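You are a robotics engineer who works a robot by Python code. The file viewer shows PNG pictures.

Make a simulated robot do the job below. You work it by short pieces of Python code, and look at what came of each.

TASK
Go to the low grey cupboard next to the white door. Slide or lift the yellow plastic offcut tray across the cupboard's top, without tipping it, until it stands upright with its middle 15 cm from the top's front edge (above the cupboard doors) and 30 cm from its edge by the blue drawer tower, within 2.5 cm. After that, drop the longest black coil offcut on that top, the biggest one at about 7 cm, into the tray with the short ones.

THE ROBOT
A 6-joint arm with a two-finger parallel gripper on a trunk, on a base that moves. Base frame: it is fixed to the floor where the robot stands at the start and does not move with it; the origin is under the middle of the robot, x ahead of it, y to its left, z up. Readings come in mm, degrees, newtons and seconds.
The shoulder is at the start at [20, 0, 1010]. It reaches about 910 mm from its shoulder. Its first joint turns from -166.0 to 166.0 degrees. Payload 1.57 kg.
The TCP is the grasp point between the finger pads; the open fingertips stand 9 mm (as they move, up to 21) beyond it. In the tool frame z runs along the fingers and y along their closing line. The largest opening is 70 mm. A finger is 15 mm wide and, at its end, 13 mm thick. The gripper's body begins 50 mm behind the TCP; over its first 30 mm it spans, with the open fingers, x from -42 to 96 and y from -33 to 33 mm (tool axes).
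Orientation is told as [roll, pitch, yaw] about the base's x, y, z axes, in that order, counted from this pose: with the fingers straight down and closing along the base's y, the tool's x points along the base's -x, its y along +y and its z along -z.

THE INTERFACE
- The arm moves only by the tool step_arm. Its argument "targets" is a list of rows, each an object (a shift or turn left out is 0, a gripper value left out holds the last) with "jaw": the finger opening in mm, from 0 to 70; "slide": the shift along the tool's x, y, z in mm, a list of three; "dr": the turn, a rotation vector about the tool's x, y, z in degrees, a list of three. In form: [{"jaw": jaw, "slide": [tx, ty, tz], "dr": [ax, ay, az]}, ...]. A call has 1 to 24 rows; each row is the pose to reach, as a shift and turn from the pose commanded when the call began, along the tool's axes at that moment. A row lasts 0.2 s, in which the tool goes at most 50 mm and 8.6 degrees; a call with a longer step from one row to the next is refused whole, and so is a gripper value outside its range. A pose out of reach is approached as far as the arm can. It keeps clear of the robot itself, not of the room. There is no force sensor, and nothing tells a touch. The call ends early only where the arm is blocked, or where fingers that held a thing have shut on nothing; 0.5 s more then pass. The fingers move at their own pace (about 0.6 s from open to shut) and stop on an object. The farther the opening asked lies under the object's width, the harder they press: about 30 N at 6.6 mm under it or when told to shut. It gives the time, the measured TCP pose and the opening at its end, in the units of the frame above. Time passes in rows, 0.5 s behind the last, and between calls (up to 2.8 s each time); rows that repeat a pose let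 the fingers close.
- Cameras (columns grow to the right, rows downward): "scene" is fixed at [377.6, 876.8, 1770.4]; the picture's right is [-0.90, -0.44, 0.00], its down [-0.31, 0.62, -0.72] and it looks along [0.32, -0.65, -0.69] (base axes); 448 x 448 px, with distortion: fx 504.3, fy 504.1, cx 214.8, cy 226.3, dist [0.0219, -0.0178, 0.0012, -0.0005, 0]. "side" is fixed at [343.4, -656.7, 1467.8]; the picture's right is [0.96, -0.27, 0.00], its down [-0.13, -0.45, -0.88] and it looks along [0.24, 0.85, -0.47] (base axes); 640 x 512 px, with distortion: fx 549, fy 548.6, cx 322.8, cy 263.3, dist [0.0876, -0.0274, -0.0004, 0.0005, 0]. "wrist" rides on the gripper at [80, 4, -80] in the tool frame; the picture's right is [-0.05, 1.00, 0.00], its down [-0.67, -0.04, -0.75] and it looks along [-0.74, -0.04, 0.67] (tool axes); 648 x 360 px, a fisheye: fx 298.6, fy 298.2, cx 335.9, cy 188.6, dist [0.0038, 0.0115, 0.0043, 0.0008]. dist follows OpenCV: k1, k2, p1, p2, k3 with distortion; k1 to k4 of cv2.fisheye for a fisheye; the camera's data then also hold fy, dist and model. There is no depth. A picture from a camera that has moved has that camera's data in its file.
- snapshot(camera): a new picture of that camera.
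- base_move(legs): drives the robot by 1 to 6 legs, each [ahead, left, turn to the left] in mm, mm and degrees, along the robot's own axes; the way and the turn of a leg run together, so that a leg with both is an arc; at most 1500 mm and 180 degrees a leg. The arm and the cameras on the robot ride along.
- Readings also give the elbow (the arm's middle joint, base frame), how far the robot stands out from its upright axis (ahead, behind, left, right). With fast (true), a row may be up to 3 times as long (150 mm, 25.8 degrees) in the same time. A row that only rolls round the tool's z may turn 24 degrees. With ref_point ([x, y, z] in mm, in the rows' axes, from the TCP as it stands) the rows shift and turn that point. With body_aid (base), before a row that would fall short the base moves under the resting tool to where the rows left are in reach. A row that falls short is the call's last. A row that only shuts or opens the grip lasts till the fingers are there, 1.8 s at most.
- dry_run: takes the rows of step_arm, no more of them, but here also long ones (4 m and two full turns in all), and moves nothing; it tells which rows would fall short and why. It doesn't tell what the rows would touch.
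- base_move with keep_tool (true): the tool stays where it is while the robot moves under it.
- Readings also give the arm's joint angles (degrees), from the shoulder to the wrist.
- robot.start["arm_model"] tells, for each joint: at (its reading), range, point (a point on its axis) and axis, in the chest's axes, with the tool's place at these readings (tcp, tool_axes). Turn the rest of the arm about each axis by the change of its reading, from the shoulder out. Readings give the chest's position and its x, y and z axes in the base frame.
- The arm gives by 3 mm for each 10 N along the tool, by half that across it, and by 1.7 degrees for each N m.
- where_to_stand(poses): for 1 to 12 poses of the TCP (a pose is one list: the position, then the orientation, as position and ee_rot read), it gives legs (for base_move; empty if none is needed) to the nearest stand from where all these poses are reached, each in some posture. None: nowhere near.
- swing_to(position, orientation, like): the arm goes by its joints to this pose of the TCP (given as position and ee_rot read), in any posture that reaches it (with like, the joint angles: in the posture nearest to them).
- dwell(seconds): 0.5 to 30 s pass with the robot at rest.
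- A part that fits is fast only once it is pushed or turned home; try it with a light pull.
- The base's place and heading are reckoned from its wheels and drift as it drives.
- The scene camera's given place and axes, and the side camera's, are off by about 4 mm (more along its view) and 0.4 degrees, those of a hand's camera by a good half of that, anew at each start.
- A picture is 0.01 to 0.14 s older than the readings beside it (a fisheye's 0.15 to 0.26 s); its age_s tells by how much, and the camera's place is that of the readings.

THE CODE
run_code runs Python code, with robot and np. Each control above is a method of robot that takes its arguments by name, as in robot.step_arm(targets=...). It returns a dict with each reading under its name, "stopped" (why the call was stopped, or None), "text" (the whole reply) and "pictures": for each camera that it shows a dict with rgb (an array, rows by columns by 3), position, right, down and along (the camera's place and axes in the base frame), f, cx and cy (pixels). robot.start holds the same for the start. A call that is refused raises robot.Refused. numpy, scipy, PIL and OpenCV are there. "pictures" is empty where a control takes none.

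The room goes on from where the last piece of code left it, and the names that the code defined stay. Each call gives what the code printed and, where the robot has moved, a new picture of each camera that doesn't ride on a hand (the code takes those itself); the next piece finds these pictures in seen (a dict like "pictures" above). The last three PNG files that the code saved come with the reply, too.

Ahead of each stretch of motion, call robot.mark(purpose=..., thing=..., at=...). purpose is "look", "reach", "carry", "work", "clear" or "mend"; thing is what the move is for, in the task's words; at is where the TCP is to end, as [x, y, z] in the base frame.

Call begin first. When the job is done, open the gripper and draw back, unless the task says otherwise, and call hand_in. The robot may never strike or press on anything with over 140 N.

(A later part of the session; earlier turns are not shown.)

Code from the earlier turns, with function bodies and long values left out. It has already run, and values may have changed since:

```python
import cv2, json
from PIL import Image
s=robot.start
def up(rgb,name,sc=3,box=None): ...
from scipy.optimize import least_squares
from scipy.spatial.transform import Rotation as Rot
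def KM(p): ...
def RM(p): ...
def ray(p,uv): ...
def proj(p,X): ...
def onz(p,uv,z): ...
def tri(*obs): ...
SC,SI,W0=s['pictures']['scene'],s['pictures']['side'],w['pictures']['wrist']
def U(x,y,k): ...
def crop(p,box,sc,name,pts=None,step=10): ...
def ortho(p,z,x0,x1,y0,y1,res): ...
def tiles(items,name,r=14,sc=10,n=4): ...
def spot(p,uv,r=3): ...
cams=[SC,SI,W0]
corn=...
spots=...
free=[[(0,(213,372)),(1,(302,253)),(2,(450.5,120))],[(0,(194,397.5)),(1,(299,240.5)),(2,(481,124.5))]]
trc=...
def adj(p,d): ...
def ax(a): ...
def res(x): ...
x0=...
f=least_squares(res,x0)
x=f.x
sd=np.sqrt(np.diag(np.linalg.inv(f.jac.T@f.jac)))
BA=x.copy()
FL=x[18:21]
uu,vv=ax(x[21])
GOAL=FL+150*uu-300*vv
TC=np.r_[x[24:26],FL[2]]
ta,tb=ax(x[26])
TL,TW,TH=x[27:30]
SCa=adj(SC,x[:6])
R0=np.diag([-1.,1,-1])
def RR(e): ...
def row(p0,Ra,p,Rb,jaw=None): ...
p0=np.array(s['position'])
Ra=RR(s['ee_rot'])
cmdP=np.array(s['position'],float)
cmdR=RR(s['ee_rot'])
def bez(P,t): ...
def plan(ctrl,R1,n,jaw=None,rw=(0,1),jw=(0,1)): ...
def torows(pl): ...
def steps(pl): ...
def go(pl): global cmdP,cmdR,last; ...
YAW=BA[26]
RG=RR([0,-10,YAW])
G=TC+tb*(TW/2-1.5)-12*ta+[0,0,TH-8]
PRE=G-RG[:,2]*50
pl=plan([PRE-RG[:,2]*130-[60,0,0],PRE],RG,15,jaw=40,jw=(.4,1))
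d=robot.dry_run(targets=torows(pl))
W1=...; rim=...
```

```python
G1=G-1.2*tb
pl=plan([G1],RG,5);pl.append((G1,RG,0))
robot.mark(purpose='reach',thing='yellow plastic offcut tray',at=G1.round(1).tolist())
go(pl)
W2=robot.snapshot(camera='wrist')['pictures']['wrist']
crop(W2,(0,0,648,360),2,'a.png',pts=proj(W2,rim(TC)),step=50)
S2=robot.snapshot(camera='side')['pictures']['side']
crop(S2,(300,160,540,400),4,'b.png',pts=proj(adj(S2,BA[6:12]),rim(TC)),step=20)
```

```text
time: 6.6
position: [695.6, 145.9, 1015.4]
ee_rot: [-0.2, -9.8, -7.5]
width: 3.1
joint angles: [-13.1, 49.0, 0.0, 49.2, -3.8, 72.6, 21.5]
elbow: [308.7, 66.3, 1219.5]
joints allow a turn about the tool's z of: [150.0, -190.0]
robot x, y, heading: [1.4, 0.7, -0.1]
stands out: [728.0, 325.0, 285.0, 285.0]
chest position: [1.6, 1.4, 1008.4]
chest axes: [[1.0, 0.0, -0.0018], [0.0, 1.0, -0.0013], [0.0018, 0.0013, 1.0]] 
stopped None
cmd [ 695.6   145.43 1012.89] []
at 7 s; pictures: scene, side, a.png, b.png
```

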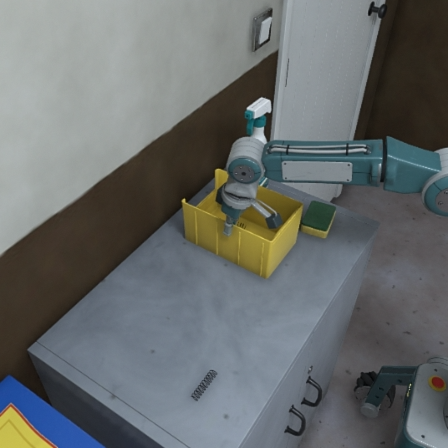

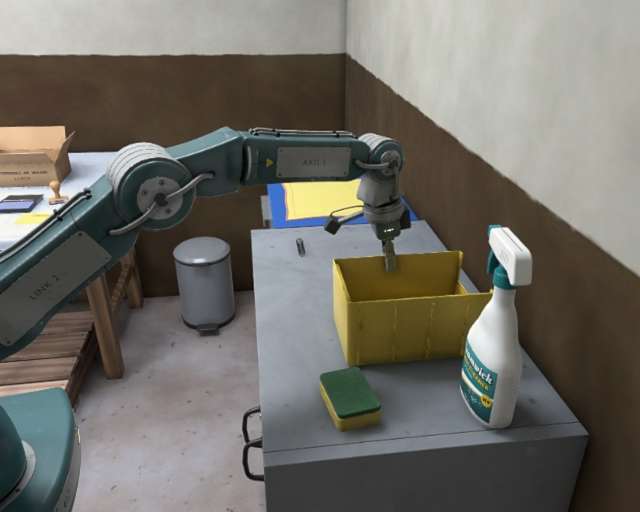

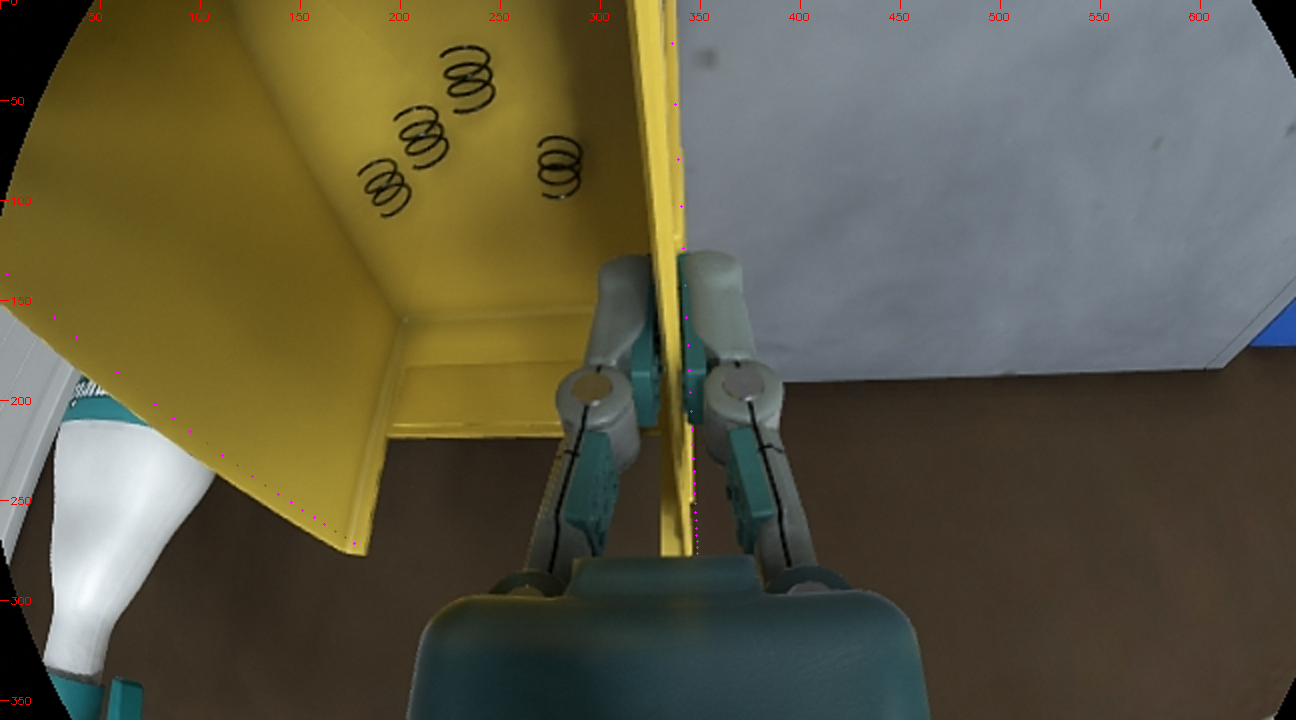

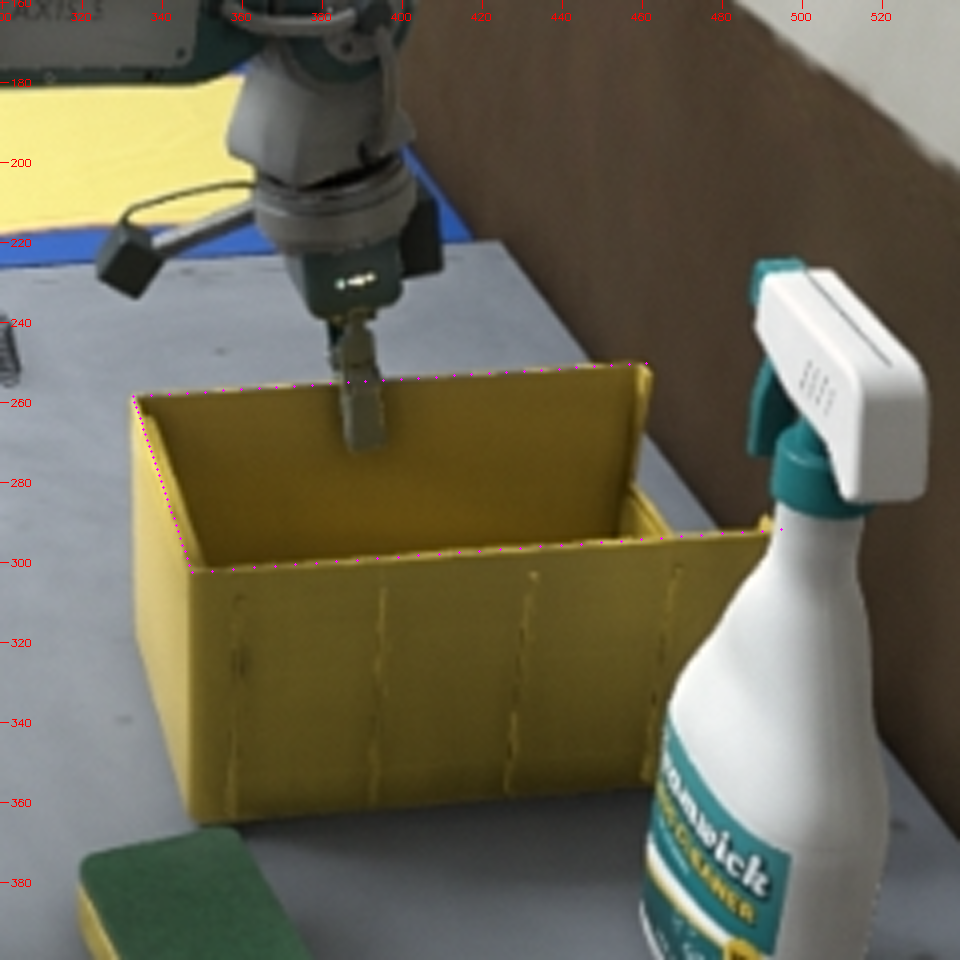

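```python
E=G1+(GOAL-TC)+[0,0,1.5]
pl=plan([G1+(GOAL-TC)*.03+[0,0,2],E],RG,15);print(steps(pl))
d=robot.dry_run(targets=torows(pl));print(d['text'])
if 'every row' in d['text']:
    robot.mark(purpose='carry',thing='yellow plastic offcut tray',at=E.round(1).tolist())
    go(pl)
    W3=robot.snapshot(camera='wrist')['pictures']['wrist']
    S3=robot.snapshot(camera='side')['pictures']['side'];C3=robot.snapshot(camera='scene')['pictures']['scene']
    crop(W3,(0,0,648,360),2,'a.png',pts=proj(W3,rim(GOAL)),step=50)
    both=np.vstack([rim(GOAL),rim(GOAL,z=0)])
    crop(S3,(235,150,435,320),5,'b.png',pts=proj(adj(S3,BA[6:12]),both),step=20)
    crop(C3,(140,210,320,420),5,'c.png',pts=proj(adj(C3,BA[:6]),both),step=20)
```

```text
(np.float64(22.15246302105868), np.float64(0.0))
every row is in reach
time: 10.0
position: [614.4, 351.9, 1015.0]
ee_rot: [-0.1, -9.8, -7.5]
width: 3.1
joint angles: [-32.3, 50.0, 0.0, 47.1, -6.5, 75.3, 41.1]
elbow: [276.4, 159.1, 1213.8]
joints allow a turn about the tool's z of: [130.0, -210.0]
robot x, y, heading: [1.4, 0.7, -0.1]
stands out: [649.0, 326.0, 411.0, 285.0]
chest position: [1.4, 1.5, 1008.1]
chest axes: [[1.0, 0.0, -0.0017], [0.0, 1.0, -0.0022], [0.0017, 0.0022, 1.0]] 
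stopped None
cmd [ 614.19  351.77 1014.39] []
at 10 s; pictures: scene, side, a.png, b.png, c.png
```

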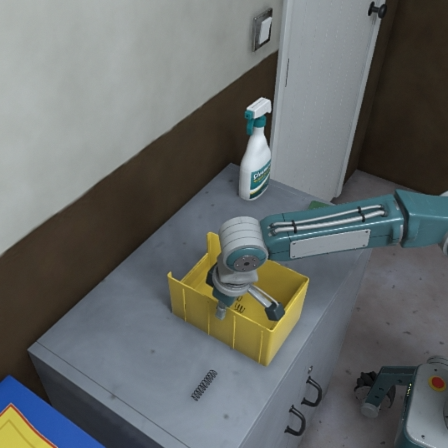

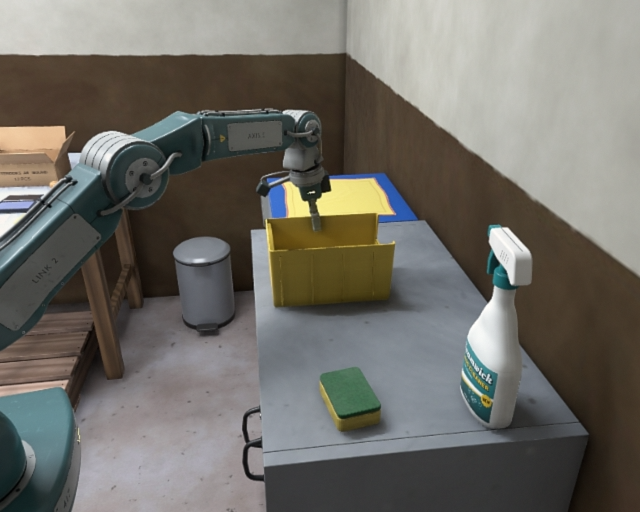

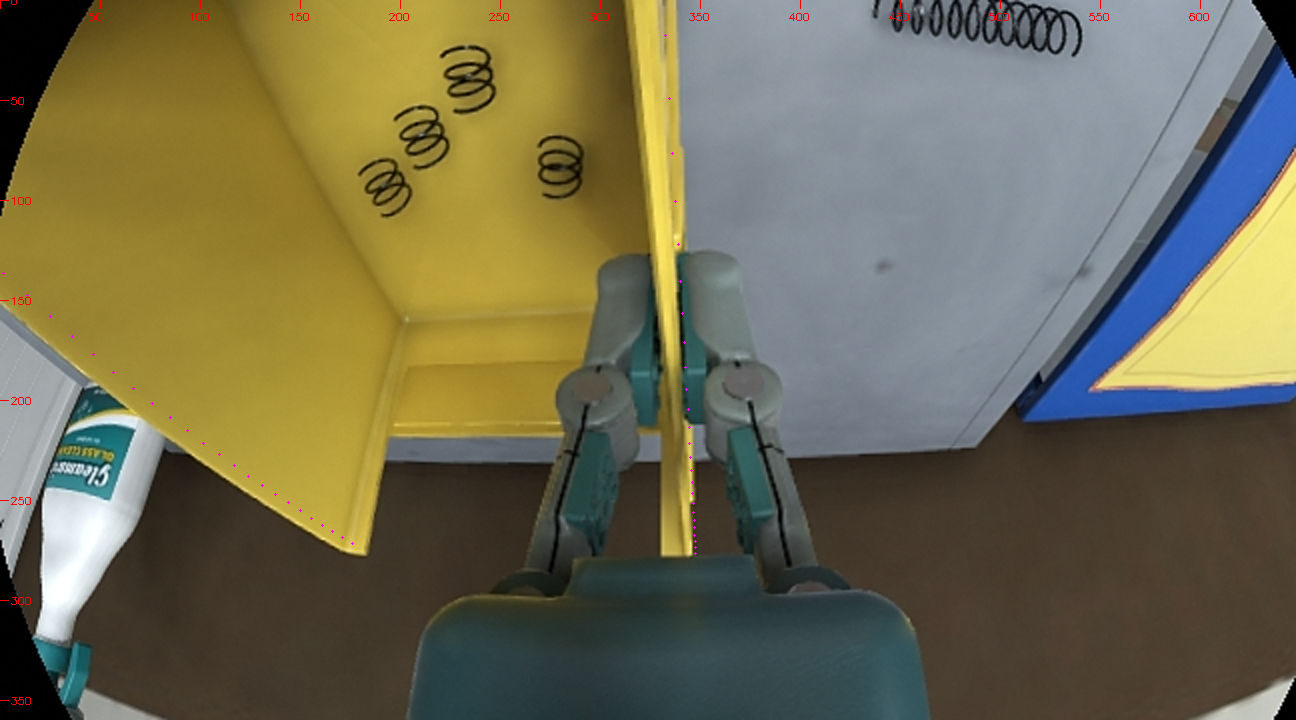

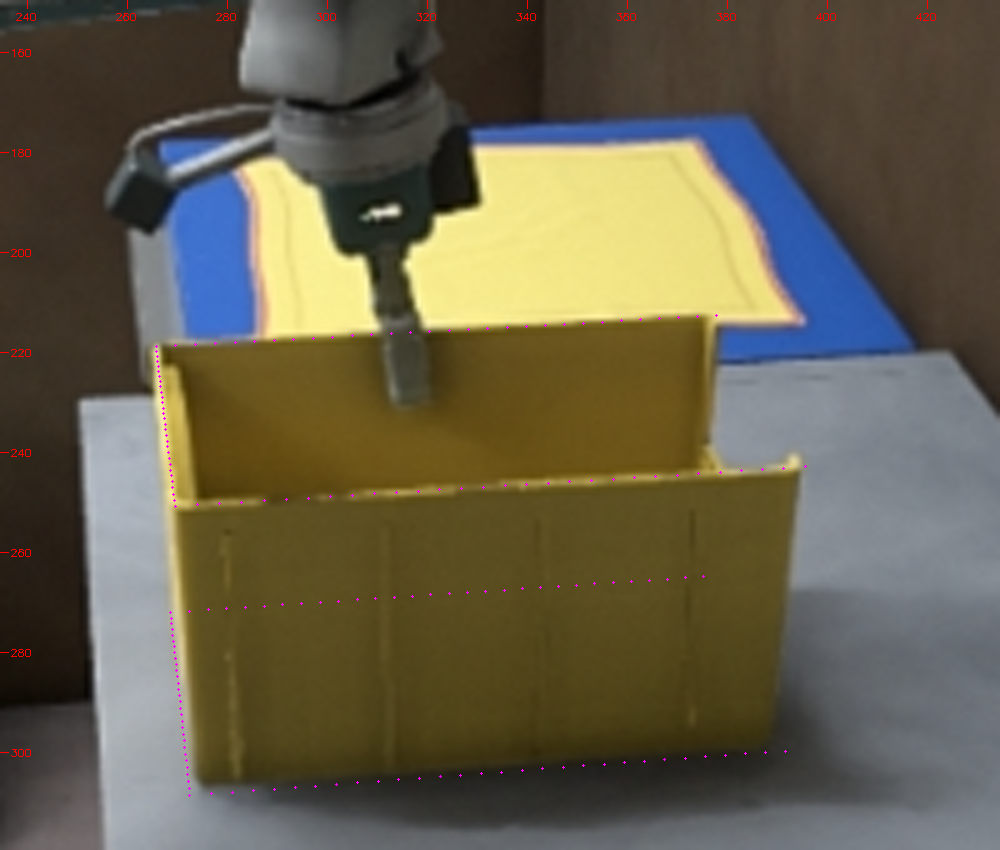

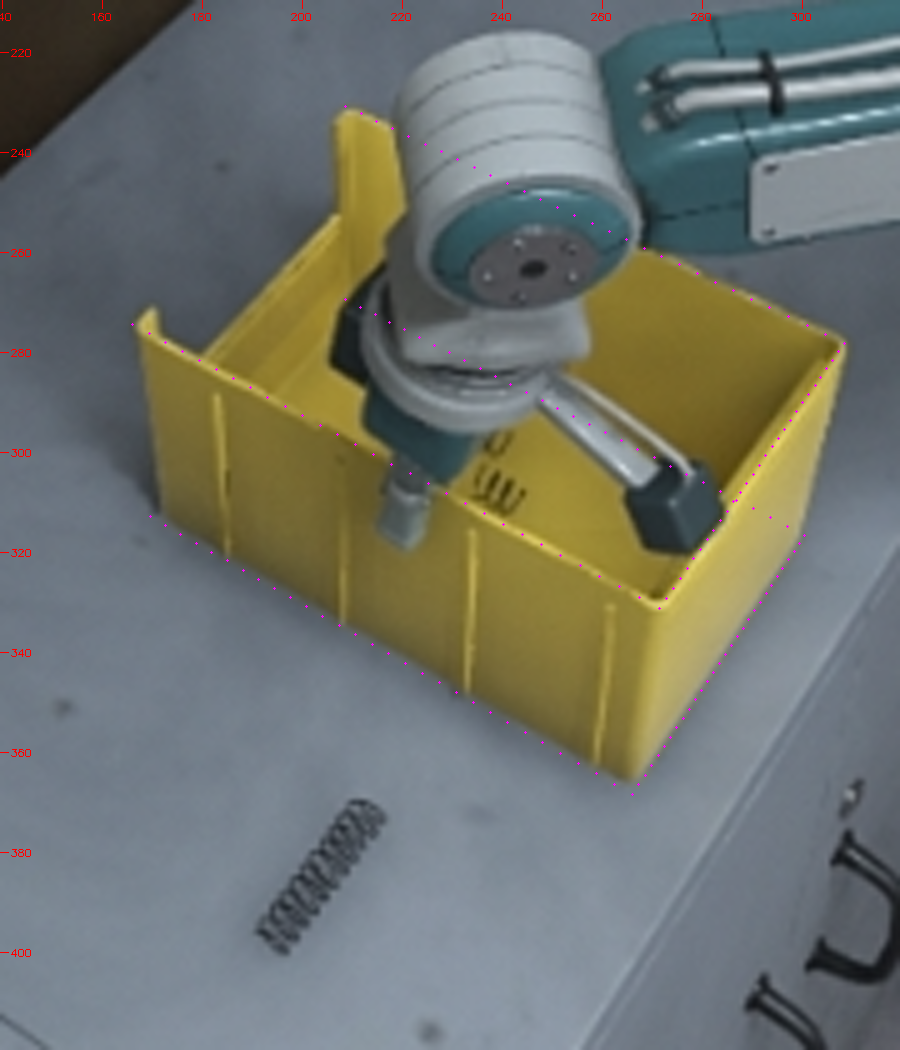

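```python
c1,c2=BA[38:41],BA[41:44];CC=(c1+c2)/2;ca=(c2-c1)*[1,1,0];ca/=np.linalg.norm(ca);cb=np.array([ca[1],-ca[0],0])
def Rcoil(ca,pit=12,rol=5):
    cb=np.array([ca[1],-ca[0],0]);R=np.c_[ca,cb,[0,0,-1.]]
    return R@Rot.from_rotvec(np.radians([-rol,0,0])).as_matrix()@Rot.from_rotvec(np.radians([0,pit,0])).as_matrix()
RC=Rcoil(ca);print(RC,np.linalg.det(RC))
ZT=BA[20]
GC=np.r_[CC[:2],ZT+8]-RC[:,2]*15.5
PC=GC-RC[:,2]*42;print(GC,PC)
def boxpts(x0,x1,y0,y1,z0,z1,n=6):
    return np.array(np.meshgrid(np.linspace(x0,x1,n),np.linspace(y0,y1,n),np.linspace(z0,z1,n))).reshape(3,-1).T
def hand(j):
    return {'f':np.vstack([boxpts(-8,8,j/2,j/2+14,-20,21),boxpts(-8,8,-j/2-14,-j/2,-20,21),boxpts(-9,9,-j/2-18,j/2+18,-50,-25)]),
      'b':np.vstack([boxpts(-42,96,-33,33,-100,-50),boxpts(-46,46,-46,46,-170,-85,10)])}
def walld(P,C=GOAL):
    q=np.c_[(P-C)@ta,(P-C)@tb,P[:,2]-C[2]];ds=[]
    for lo,hi in[((-TL/2,TW/2-3,0),(TL/2,TW/2+1,TH)),((-TL/2,-TW/2-1,0),(TL/2,-TW/2+3,TH)),((-TL/2,-TW/2,0),(-TL/2+10,TW/2,TH)),((TL/2-8,-TW/2,0),(TL/2,TW/2,65))]:
        ds.append(np.linalg.norm(np.maximum(0,np.maximum(np.array(lo)-q,q-np.array(hi))),axis=1).min())
    return min(ds)
def check(pl,j):
    for p,R,_ in pl:
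        print(p,'wrist %.0f'%np.linalg.norm(p-191*R[:,2]-[21,0,1009.5]),{k:round(float(walld(p+h@R.T))) for k,h in hand(j).items()})
sv=(cmdP.copy(),cmdR.copy())
UP=cmdP-RG[:,2]*100
plA=plan([UP,PC-RC[:,2]*130+[-12,22,0],PC],RC,22,rw=(.2,.98));print(steps(plA));check(plA,36)
print(robot.dry_run(targets=torows(plA+[(GC,RC,None)]))['text'])
```

```text
[[ 0.09  0.99  0.11]
 [ 0.97 -0.11  0.2 ]
 [ 0.21  0.09 -0.97]] 1.0000000000000004
[600.04 451.89 919.97] [595.52 443.61 960.9 ]
(np.float64(14.831521307230977), np.float64(7.8207198030872735))
[ 613.96  351.81 1015.68] wrist 692 {'f': 14, 'b': 27}
[ 613.29  351.97 1019.39] wrist 692 {'f': 14, 'b': 31}
[ 612.15  352.41 1025.26] wrist 693 {'f': 15, 'b': 37}
[ 610.51  353.39 1032.99] wrist 695 {'f': 15, 'b': 45}
[ 608.28  355.31 1042.21] wrist 697 {'f': 15, 'b': 54}
[ 605.35  358.71 1052.42] wrist 700 {'f': 15, 'b': 65}
[ 601.57  364.44 1062.71] wrist 704 {'f': 20, 'b': 77}
[ 596.93  373.54 1071.23] wrist 709 {'f': 28, 'b': 87}
[ 591.97  386.14 1074.64] wrist 714 {'f': 30, 'b': 94}
[ 588.06  399.57 1070.92] wrist 718 {'f': 29, 'b': 96}
[ 585.79  411.18 1062.02] wrist 719 {'f': 27, 'b': 90}
[ 584.89  420.41 1050.45] wrist 719 {'f': 32, 'b': 77}
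[ 585.    427.51 1037.7 ] wrist 718 {'f': 40, 'b': 63}
[ 585.82  432.85 1024.66] wrist 716 {'f': 47, 'b': 50}
[ 587.1   436.73 1011.92] wrist 714 {'f': 49, 'b': 38}
[588.66 439.46 999.93] wrist 711 {'f': 53, 'b': 29}
[590.32 441.28 989.04] wrist 708 {'f': 56, 'b': 25}
[591.94 442.42 979.56] wrist 706 {'f': 58, 'b': 26}
[593.37 443.08 971.76] wrist 703 {'f': 61, 'b': 27}
[594.51 443.42 965.88] wrist 702 {'f': 63, 'b': 24}
[595.26 443.57 962.18] wrist 701 {'f': 64, 'b': 23}
[595.52 443.61 960.9 ] wrist 700 {'f': 65, 'b': 23}
every row is in reach
at 10 s; pictures: scene, side
```

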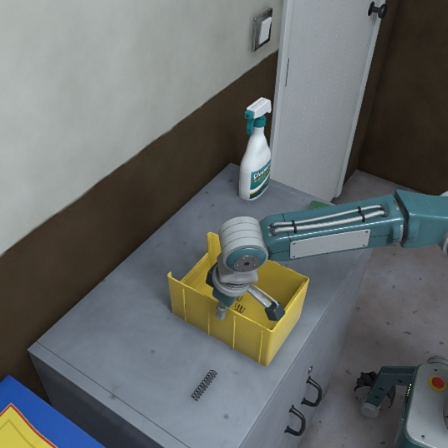

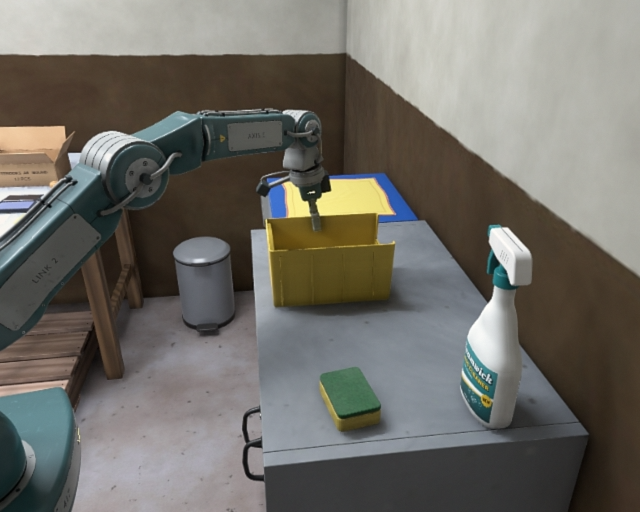

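```python
plA=plan([UP,PC-RC[:,2]*122+[-34,26,0],PC],RC,21,rw=(.2,1));print(steps(plA));check(plA,36)
d=robot.dry_run(targets=torows(plA));print(d['text'])
if 'every row' in d['text'] and steps(plA)[1]<8.5:
    robot.mark(purpose='clear',thing='yellow plastic offcut tray',at=cmdP.round(1).tolist())
    go([(cmdP,cmdR,36)])
    robot.mark(purpose='reach',thing='longest black coil offcut',at=GC.round(1).tolist())
    go(plA)
    W4=robot.snapshot(camera='wrist')['pictures']['wrist'];r4=last
    C4=robot.snapshot(camera='scene')['pictures']['scene']
    crop(W4,(200,0,480,260),4,'a.png',pts=proj(W4,np.linspace(c1,c2,20)),step=20)
    crop(W4,(0,0,648,360),2,'b.png',step=50)
    crop(C4,(130,240,320,448),5,'c.png',pts=proj(adj(C4,BA[:6]),both),step=20)
```

```text
(np.float64(15.690391440856882), np.float64(8.011884614125256))
[ 613.94  351.81 1015.82] wrist 692 {'f': 14, 'b': 28}
[ 613.17  352.01 1019.91] wrist 692 {'f': 14, 'b': 32}
[ 611.81  352.55 1026.34] wrist 693 {'f': 15, 'b': 38}
[ 609.74  353.8  1034.74] wrist 695 {'f': 16, 'b': 47}
[ 606.74  356.27 1044.6 ] wrist 697 {'f': 14, 'b': 57}
[ 602.55  360.68 1055.12] wrist 700 {'f': 16, 'b': 68}
[ 596.97  367.99 1064.88] wrist 704 {'f': 22, 'b': 80}
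[ 590.19  378.88 1071.32] wrist 707 {'f': 27, 'b': 89}
[ 583.51  392.35 1071.6 ] wrist 710 {'f': 27, 'b': 93}
[ 578.59  405.68 1065.41] wrist 712 {'f': 25, 'b': 92}
[ 576.03  417.02 1054.87] wrist 713 {'f': 28, 'b': 83}
[ 575.55  425.89 1042.08] wrist 712 {'f': 36, 'b': 69}
[ 576.68  432.46 1028.47] wrist 711 {'f': 44, 'b': 54}
[ 578.93  437.09 1014.96] wrist 710 {'f': 47, 'b': 41}
[ 581.87  440.15 1002.2 ] wrist 708 {'f': 51, 'b': 31}
[585.1  442.03 990.62] wrist 706 {'f': 55, 'b': 26}
[588.31 443.05 980.56] wrist 705 {'f': 57, 'b': 26}
[591.18 443.5  972.32] wrist 703 {'f': 60, 'b': 27}
[593.48 443.63 966.14] wrist 702 {'f': 63, 'b': 24}
[594.99 443.62 962.25] wrist 701 {'f': 64, 'b': 23}
[595.52 443.61 960.9 ] wrist 700 {'f': 65, 'b': 23}
every row is in reach
time: 10.8
position: [614.5, 351.9, 1015.6]
ee_rot: [0.1, -10.2, -7.6]
width: 35.8
joint angles: [-32.3, 49.6, 0.0, 47.9, -6.6, 74.6, 41.2]
elbow: [274.8, 160.8, 1216.7]
joints allow a turn about the tool's z of: [130.0, -210.0]
robot x, y, heading: [1.4, 0.7, -0.1]
stands out: [648.0, 326.0, 410.0, 285.0]
chest position: [1.3, 1.5, 1008.1]
chest axes: [[1.0, 0.0, -0.0016], [0.0, 1.0, -0.0021], [0.0016, 0.0021, 1.0]] 
stopped None
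cmd [ 614.19  351.77 1014.39] []
time: 15.5
position: [595.2, 443.6, 960.5]
ee_rot: [5.2, 11.9, -95.2]
width: 35.8
joint angles: [-36.2, 57.2, 0.0, 42.8, 5.9, 68.2, 130.2]
elbow: [281.0, 190.9, 1175.4]
joints allow a turn about the tool's z of: [40.0, -300.0]
robot x, y, heading: [1.4, 0.7, -0.1]
stands out: [637.0, 326.0, 531.0, 285.0]
chest position: [1.3, 1.7, 1008.1]
chest axes: [[1.0, 0.0, -0.0016], [0.0, 1.0, -0.0024], [0.0016, 0.0024, 1.0]] 
stopped None
cmd [595.52 443.61 960.9 ] []
at 15 s; pictures: scene, side, a.png, b.png, c.png
```

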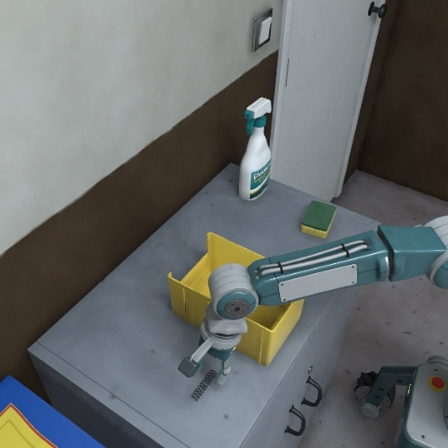

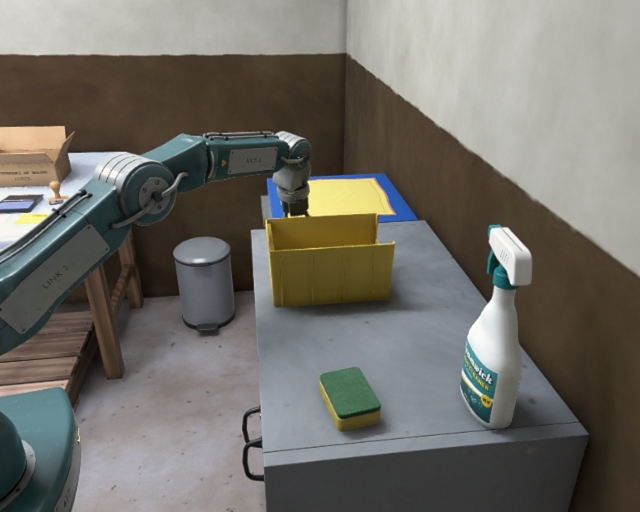

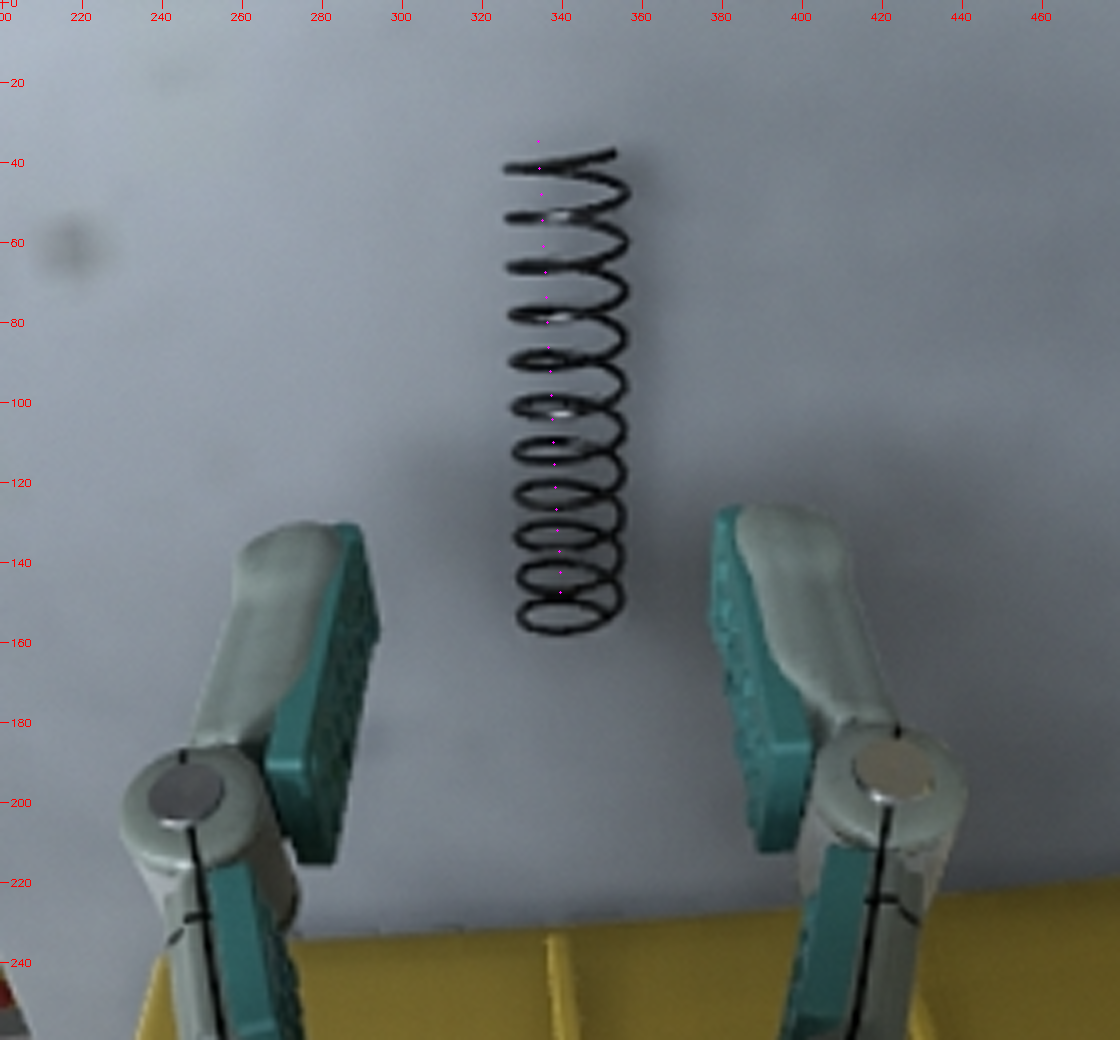

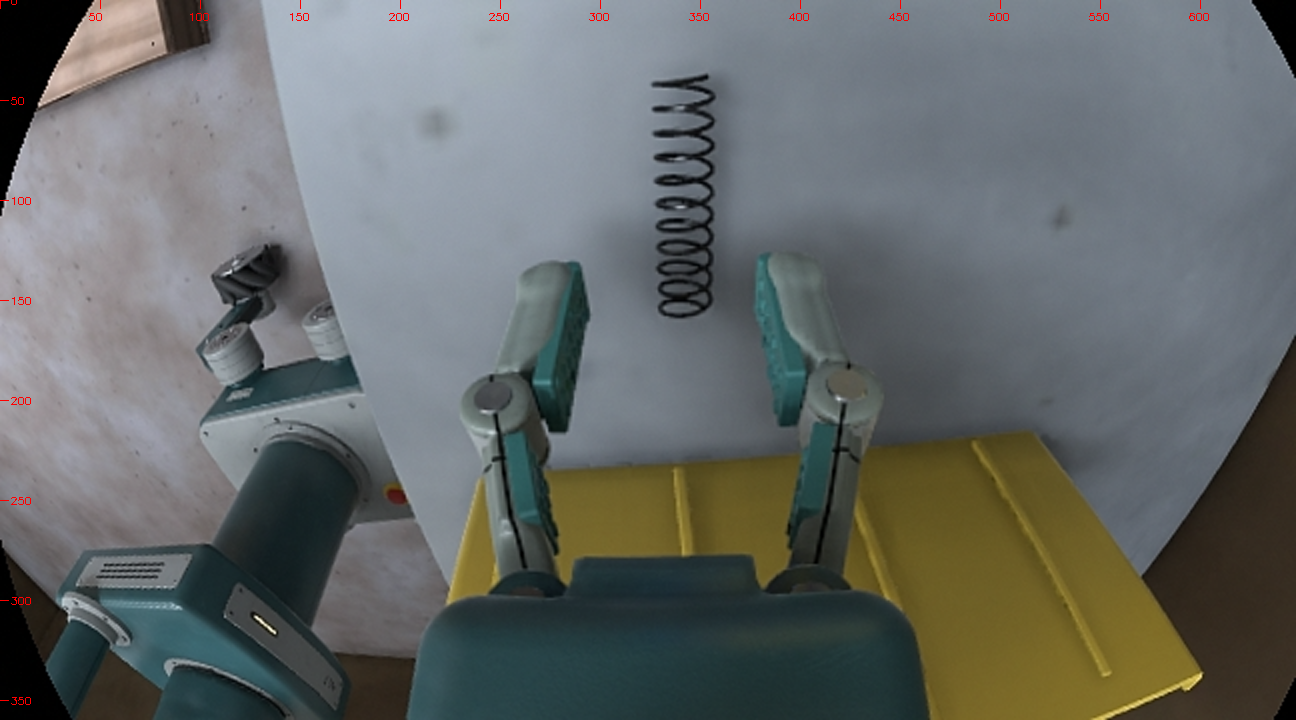

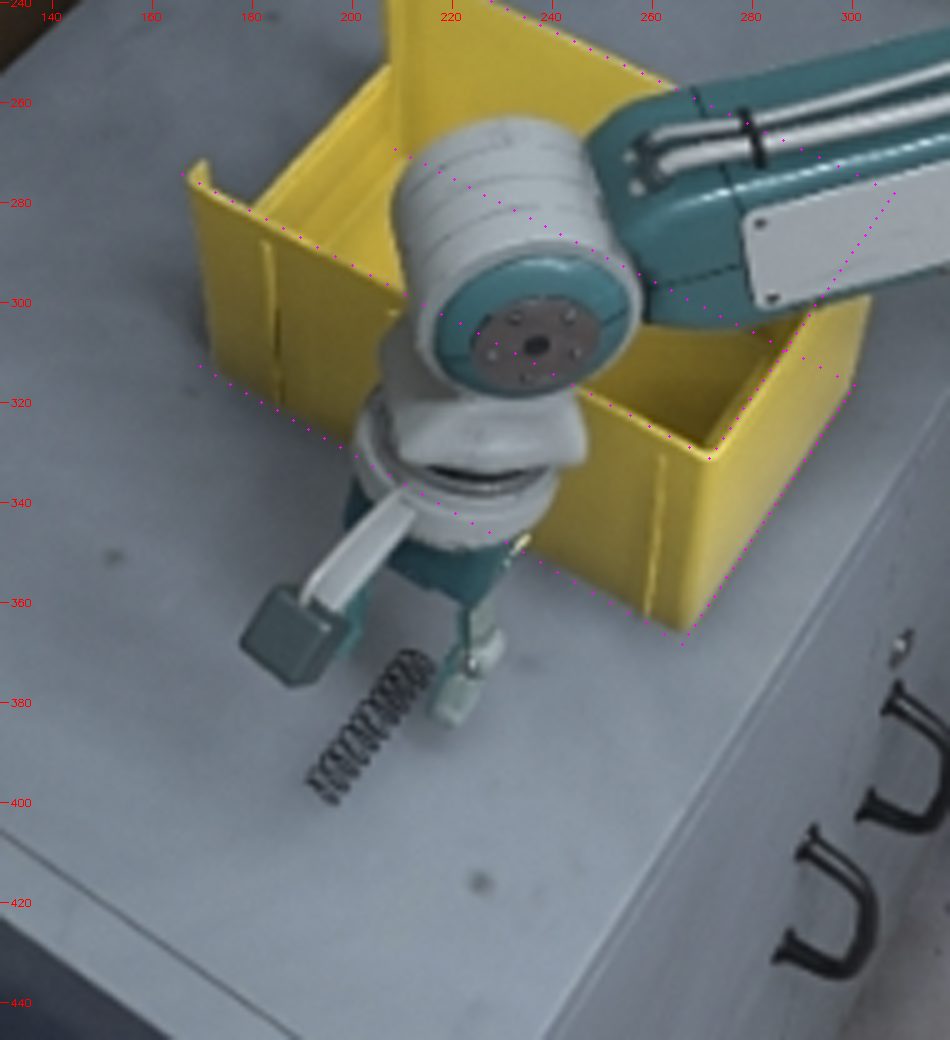

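```python
print('spot B',tri((W4,U(1061,217,2)),(W3,U(883,267,2)),(W1,U(1224,82,2))))
print('spot B',tri((W4,U(1061,217,2)),(W3,U(883,267,2))))
print('spot A',tri((W4,(217.5,61.5)),(W0,spots[0][2][1])))
print('spot A',tri((W4,(217.5,61.5)),(adj(SI,BA[6:12]),spots[0][1][1])))
print('coil far end',tri((W4,(341,39.5)),(W3,U(1064,33,2))))
print('coil near end',tri((W4,(342,153)),(adj(SI,BA[6:12]),(302,253))))
for z in(902,905,908):
    a,b=onz(W4,(341.3,39),z),onz(W4,(342.2,154),z);print(z,a,b,(a+b)/2,np.linalg.norm(a-b),np.degrees(np.arctan2(*(a-b)[:2])),'dia',np.linalg.norm(onz(W4,(326.7,95),z)-onz(W4,(356.5,95),z)))
# finger tips in tool frame
P4=np.array(r4['position']);R4=RR(r4['ee_rot'])
for uv,xx in[((289,130.5),7.5),((379,126.5),7.5),((294.5,157),-7.5),((376.5,153),-7.5)]:
    o,d=ray(W4,uv);o=R4.T@(o-P4);d=R4.T@d;print(o+d*(xx-o[0])/d[0])
```

```text
spot B (array([730.1, 429.4, 901. ]), [[1.0, 0.0], [-0.1, -0.1], [-0.0, -0.6]])
spot B (array([729.4, 429.4, 901.3]), [[0.5, 0.3], [0.1, -0.4]])
spot A (array([543.4, 485.7, 898.1]), [[2.0, 1.3], [0.6, -0.3]])
spot A (array([541.2, 487. , 897.4]), [[-2.0, 0.1], [0.5, 0.1]])
coil far end (array([608.6, 484.7, 908.8]), [[1.1, 0.4], [0.4, -0.7]])
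coil near end (array([598. , 420.3, 905.5]), [[-1.4, -0.0], [0.3, -0.0]])
902 [608.78 484.22 902.  ] [598.87 417.45 902.  ] [603.82 450.84 902.  ] 67.50629987492796 8.448072945910841 dia 16.134925617667943
905 [608.56 484.65 905.  ] [598.84 419.17 905.  ] [603.7  451.91 905.  ] 66.19803824944489 8.448072945910898 dia 15.822233260736494
908 [608.34 485.07 908.  ] [598.81 420.89 908.  ] [603.57 452.98 908.  ] 64.88977662396181 8.448072945910857 dia 15.509540903804812
[  7.5  -19.66  18.14]
[ 7.5  17.71 18.12]
[ -7.5  -19.56  18.1 ]
[-7.5  17.27 18.53]
at 15 s; pictures: none, as the robot has not moved
```

```python
a_=np.radians(8.2);ca=np.array([np.sin(a_),np.cos(a_),0]);RC=Rcoil(ca,11.5,4.5)
GC=np.array([604.6,452.8,907.3])-RC[:,2]*16.3
pl=plan([GC],RC,6);check(pl,36);pl.append((GC,RC,11))
d=robot.dry_run(targets=torows(pl));print(d['text'])
if 'every row' in d['text']:
    robot.mark(purpose='reach',thing='longest black coil offcut',at=GC.round(1).tolist())
    go(pl)
    W5=robot.snapshot(camera='wrist')['pictures']['wrist']
    C5=robot.snapshot(camera='scene')['pictures']['scene']
    crop(W5,(200,0,480,260),4,'a.png',step=20)
    crop(C5,(130,240,320,448),5,'c.png',pts=proj(adj(C5,BA[:6]),both),step=20)
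```

```text
[596.06 444.06 958.11] wrist 701 {'f': 65, 'b': 22}
[597.43 445.2  951.13] wrist 701 {'f': 67, 'b': 23}
[599.21 446.68 942.06] wrist 703 {'f': 69, 'b': 24}
[600.98 448.17 932.99] wrist 704 {'f': 71, 'b': 24}
[602.35 449.31 926.01] wrist 705 {'f': 72, 'b': 24}
[602.9  449.76 923.22] wrist 705 {'f': 73, 'b': 25}
every row is in reach
time: 18.3
position: [603.1, 449.1, 924.4]
ee_rot: [4.5, 11.2, -97.2]
width: 16.0
joint angles: [-36.2, 62.2, 0.0, 38.9, 5.5, 67.9, 132.3]
elbow: [292.7, 201.3, 1146.6]
joints allow a turn about the tool's z of: [40.0, -300.0]
robot x, y, heading: [1.4, 0.7, -0.1]
stands out: [646.0, 326.0, 538.0, 285.0]
chest position: [1.2, 1.7, 1008.1]
chest axes: [[1.0, 0.0, -0.0015], [0.0, 1.0, -0.0023], [0.0015, 0.0023, 1.0]] 
stopped None
cmd [602.9  449.76 923.22] []
at 18 s; pictures: scene, side, a.png, c.png
```

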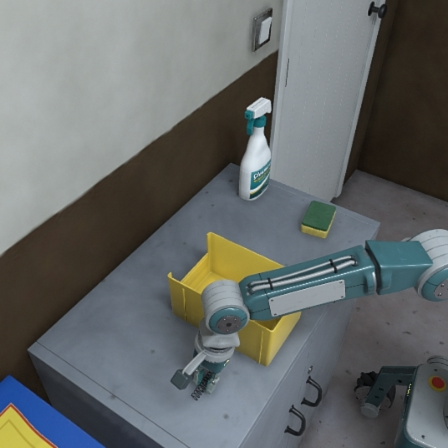

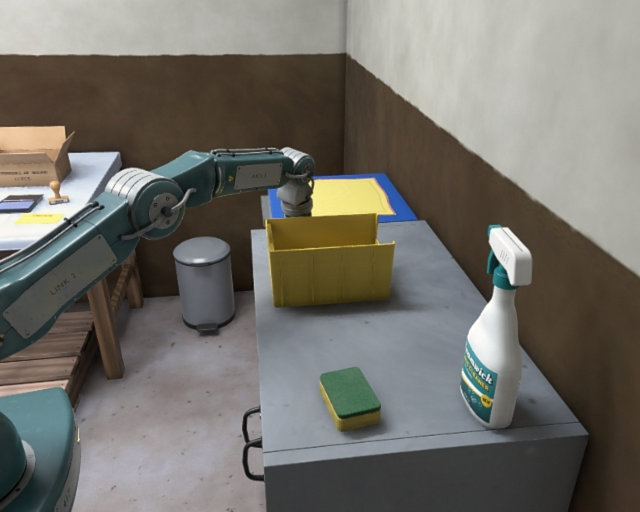

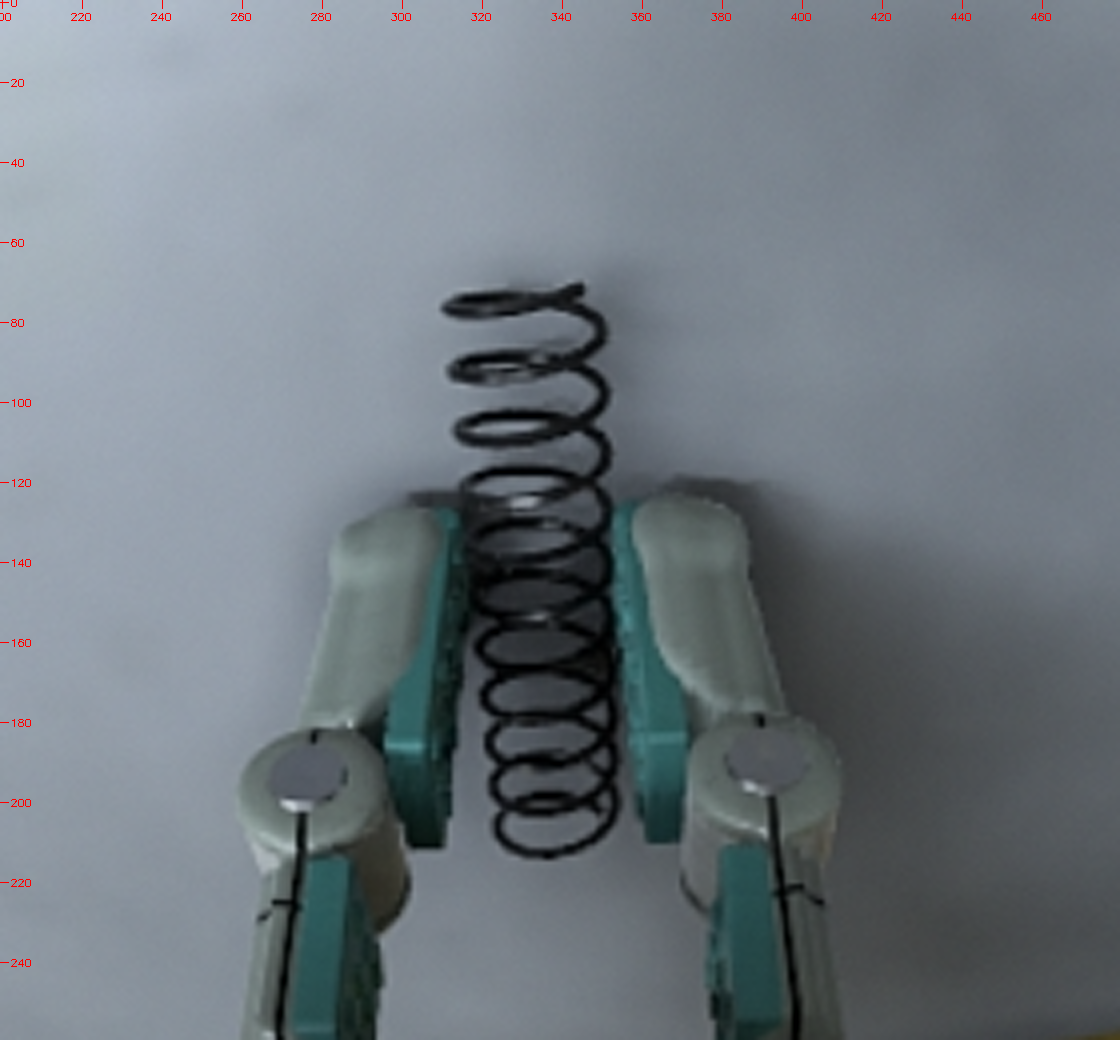

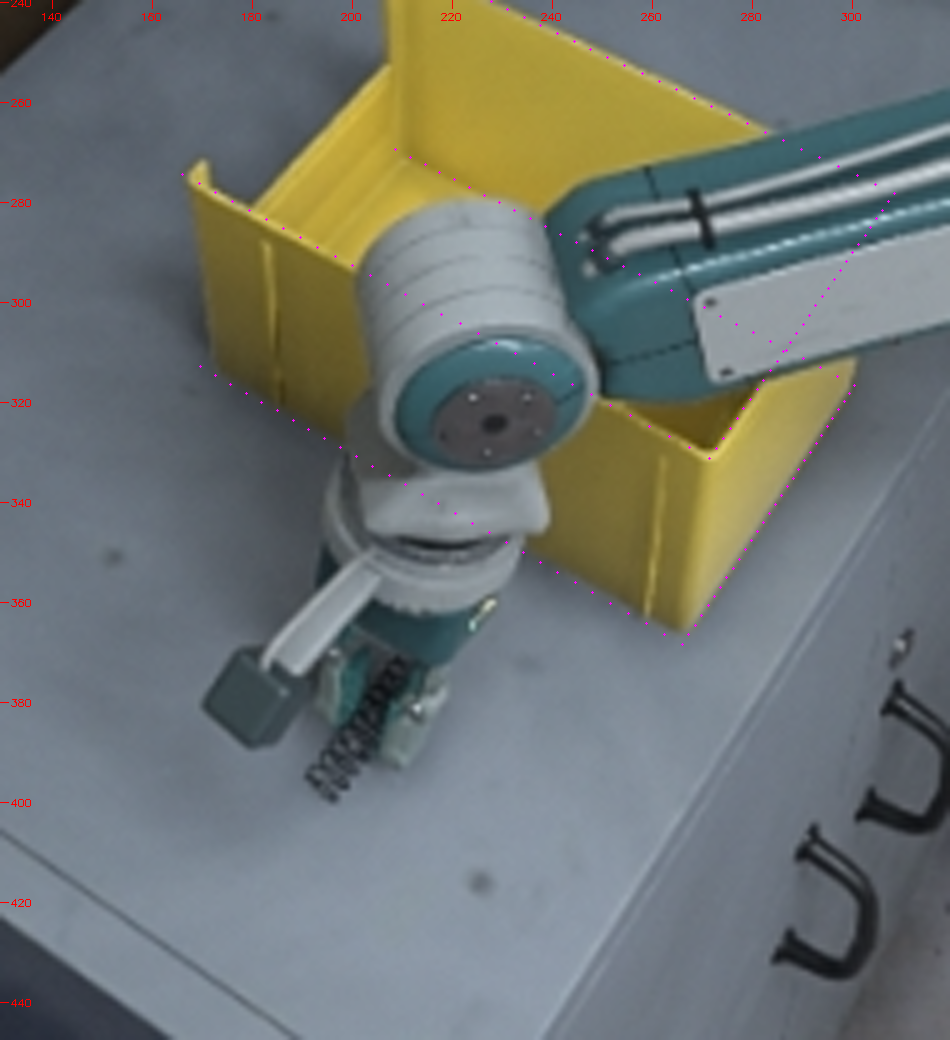

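```python
for uv in[U(468,78,2),U(420,136,2),U(385,187,2),U(560,167,2)]:
    X=onz(W3,uv,911)-GOAL;print('short',round(X@ta),round(X@tb))
RD=Rcoil(tb,12,0)
DP=GOAL-42*ta+7*tb;DP[2]=977
pl=plan([[585,440,1075],[566,425,1125],DP+[-3,-6,175],DP],RD,20,rw=(.35,.9));print(steps(pl));check(pl,30)
coilp=boxpts(-36,36,-9,9,0,32)
cl=[min([walld(p+h@R.T) for h in list(hand(30).values())+[coilp]]) for p,R,_ in pl];print(np.round(cl))
d=robot.dry_run(targets=torows(pl));print(d['text'])
if 'every row' in d['text'] and min(cl)>14:
    robot.mark(purpose='carry',thing='longest black coil offcut',at=DP.round(1).tolist())
    go(pl)
    W6=robot.snapshot(camera='wrist')['pictures']['wrist']
    crop(W6,(0,0,648,360),2,'b.png',step=50)
```

```text
short -17 7
short 2 -17
short 23 -40
short 23 30
(np.float64(28.214021761949166), np.float64(0.618509423110334))
[602.57 449.59 925.95] wrist 705 {'f': 73, 'b': 25}
[601.63 449.06 933.76] wrist 705 {'f': 72, 'b': 26}
[600.09 448.16 946.07] wrist 706 {'f': 71, 'b': 27}
[597.96 446.77 962.3 ] wrist 706 {'f': 69, 'b': 29}
[595.24 444.66 981.84] wrist 707 {'f': 67, 'b': 34}
[ 591.95  441.35 1004.05] wrist 708 {'f': 68, 'b': 38}
[ 588.14  436.04 1028.14] wrist 708 {'f': 68, 'b': 52}
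[ 583.95  427.36 1053.  ] wrist 708 {'f': 64, 'b': 72}
[ 579.67  413.39 1076.59] wrist 706 {'f': 58, 'b': 94}
[ 575.96  392.3  1094.96] wrist 700 {'f': 57, 'b': 114}
[ 573.62  365.29 1102.33] wrist 689 {'f': 58, 'b': 121}
[ 572.91  338.59 1095.66] wrist 675 {'f': 55, 'b': 116}
[ 573.24  318.28 1078.63] wrist 661 {'f': 46, 'b': 100}
[ 573.88  305.37 1057.35] wrist 649 {'f': 35, 'b': 81}
[ 574.51  298.07 1035.9 ] wrist 641 {'f': 34, 'b': 62}
[ 575.02  294.41 1016.41] wrist 634 {'f': 35, 'b': 45}
[ 575.4   292.94 1000.06] wrist 630 {'f': 31, 'b': 32}
[575.65 292.59 987.63] wrist 627 {'f': 32, 'b': 27}
[575.79 292.68 979.75] wrist 625 {'f': 32, 'b': 23}
[575.84 292.76 977.  ] wrist 624 {'f': 32, 'b': 20}
[25. 26. 27. 29. 34. 38. 41. 36. 29. 35. 46. 45. 32. 15. 16. 20. 21. 22. 22. 20.]
every row is in reach
time: 22.6
position: [575.3, 291.7, 977.7]
ee_rot: [0.2, 12.0, -97.5]
width: 16.0
joint angles: [-24.6, 38.9, 0.0, 73.4, 11.4, 61.4, 117.3]
elbow: [255.1, 105.8, 1269.7]
joints allow a turn about the tool's z of: [50.0, -290.0]
robot x, y, heading: [1.4, 0.7, -0.1]
stands out: [622.0, 325.0, 378.0, 285.0]
chest position: [1.3, 1.1, 1008.1]
chest axes: [[1.0, 0.0, -0.0015], [0.0, 1.0, -0.0018], [0.0015, 0.0018, 1.0]] 
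stopped None
cmd [575.84 292.76 977.  ] []
at 23 s; pictures: scene, side, b.png
```

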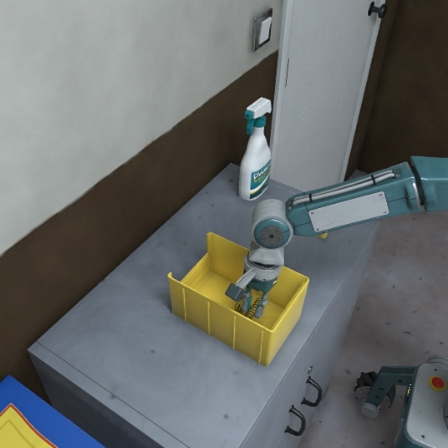

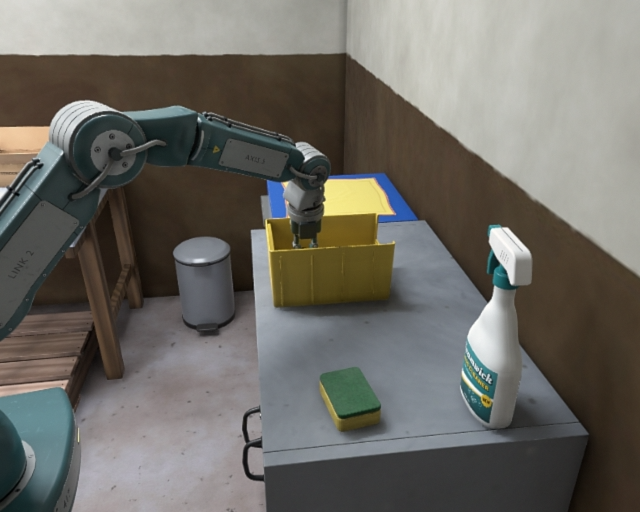

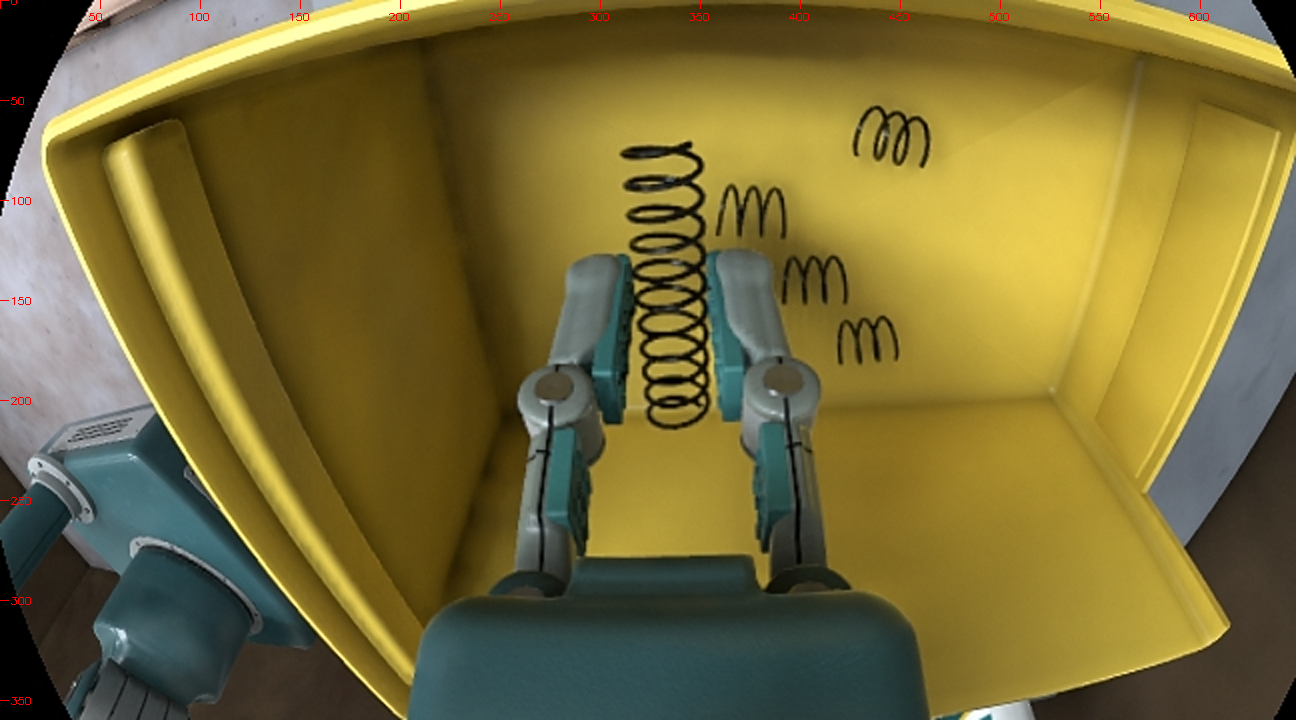

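```python
OUT=np.array([520,285,1170.])
pl=[(cmdP,cmdR,38)]+plan([cmdP+[0,-6,130],OUT],RD,10,jaw=70,jw=(.7,1))
print([round(min(walld(p+h@R.T) for h in hand(j or 38).values())) for p,R,j in pl],steps(pl))
d=robot.dry_run(targets=torows(pl));print(d['text'])
if 'every row' in d['text']:
    robot.mark(purpose='clear',thing='longest black coil offcut',at=OUT.tolist())
    go(pl)
    W7=robot.snapshot(camera='wrist')['pictures']['wrist']
    S7=robot.snapshot(camera='side')['pictures']['side'];C7=robot.snapshot(camera='scene')['pictures']['scene']
    crop(W7,(0,0,648,360),2,'a.png',step=50)
    crop(S7,(235,190,435,320),6,'b.png',pts=proj(adj(S7,BA[6:12]),rim(GOAL)),step=20)
    crop(C7,(140,200,330,400),6,'c.png',pts=proj(adj(C7,BA[:6]),rim(GOAL)),step=20)
```

```text
[20, 26, 28, 30, 28, 42, 66, 90, 110, 123, 128] (np.float64(30.39765645639878), np.float64(1.4945061748000726e-16))
every row is in reach
time: 25.6
position: [520.5, 284.3, 1172.0]
ee_rot: [0.0, 12.0, -97.7]
width: 69.5
joint angles: [-26.2, 25.9, 0.0, 63.6, 10.0, 83.7, 123.4]
elbow: [193.1, 83.8, 1317.8]
joints allow a turn about the tool's z of: [40.0, -290.0]
robot x, y, heading: [1.4, 0.7, -0.1]
stands out: [572.0, 326.0, 371.0, 285.0]
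chest position: [1.8, 1.4, 1008.8]
chest axes: [[1.0, 0.0, -0.0013], [0.0, 1.0, -0.0016], [0.0013, 0.0016, 1.0]] 
stopped None
cmd [ 520.  285. 1170.] []
at 26 s; pictures: scene, side, a.png, b.png, c.png
```

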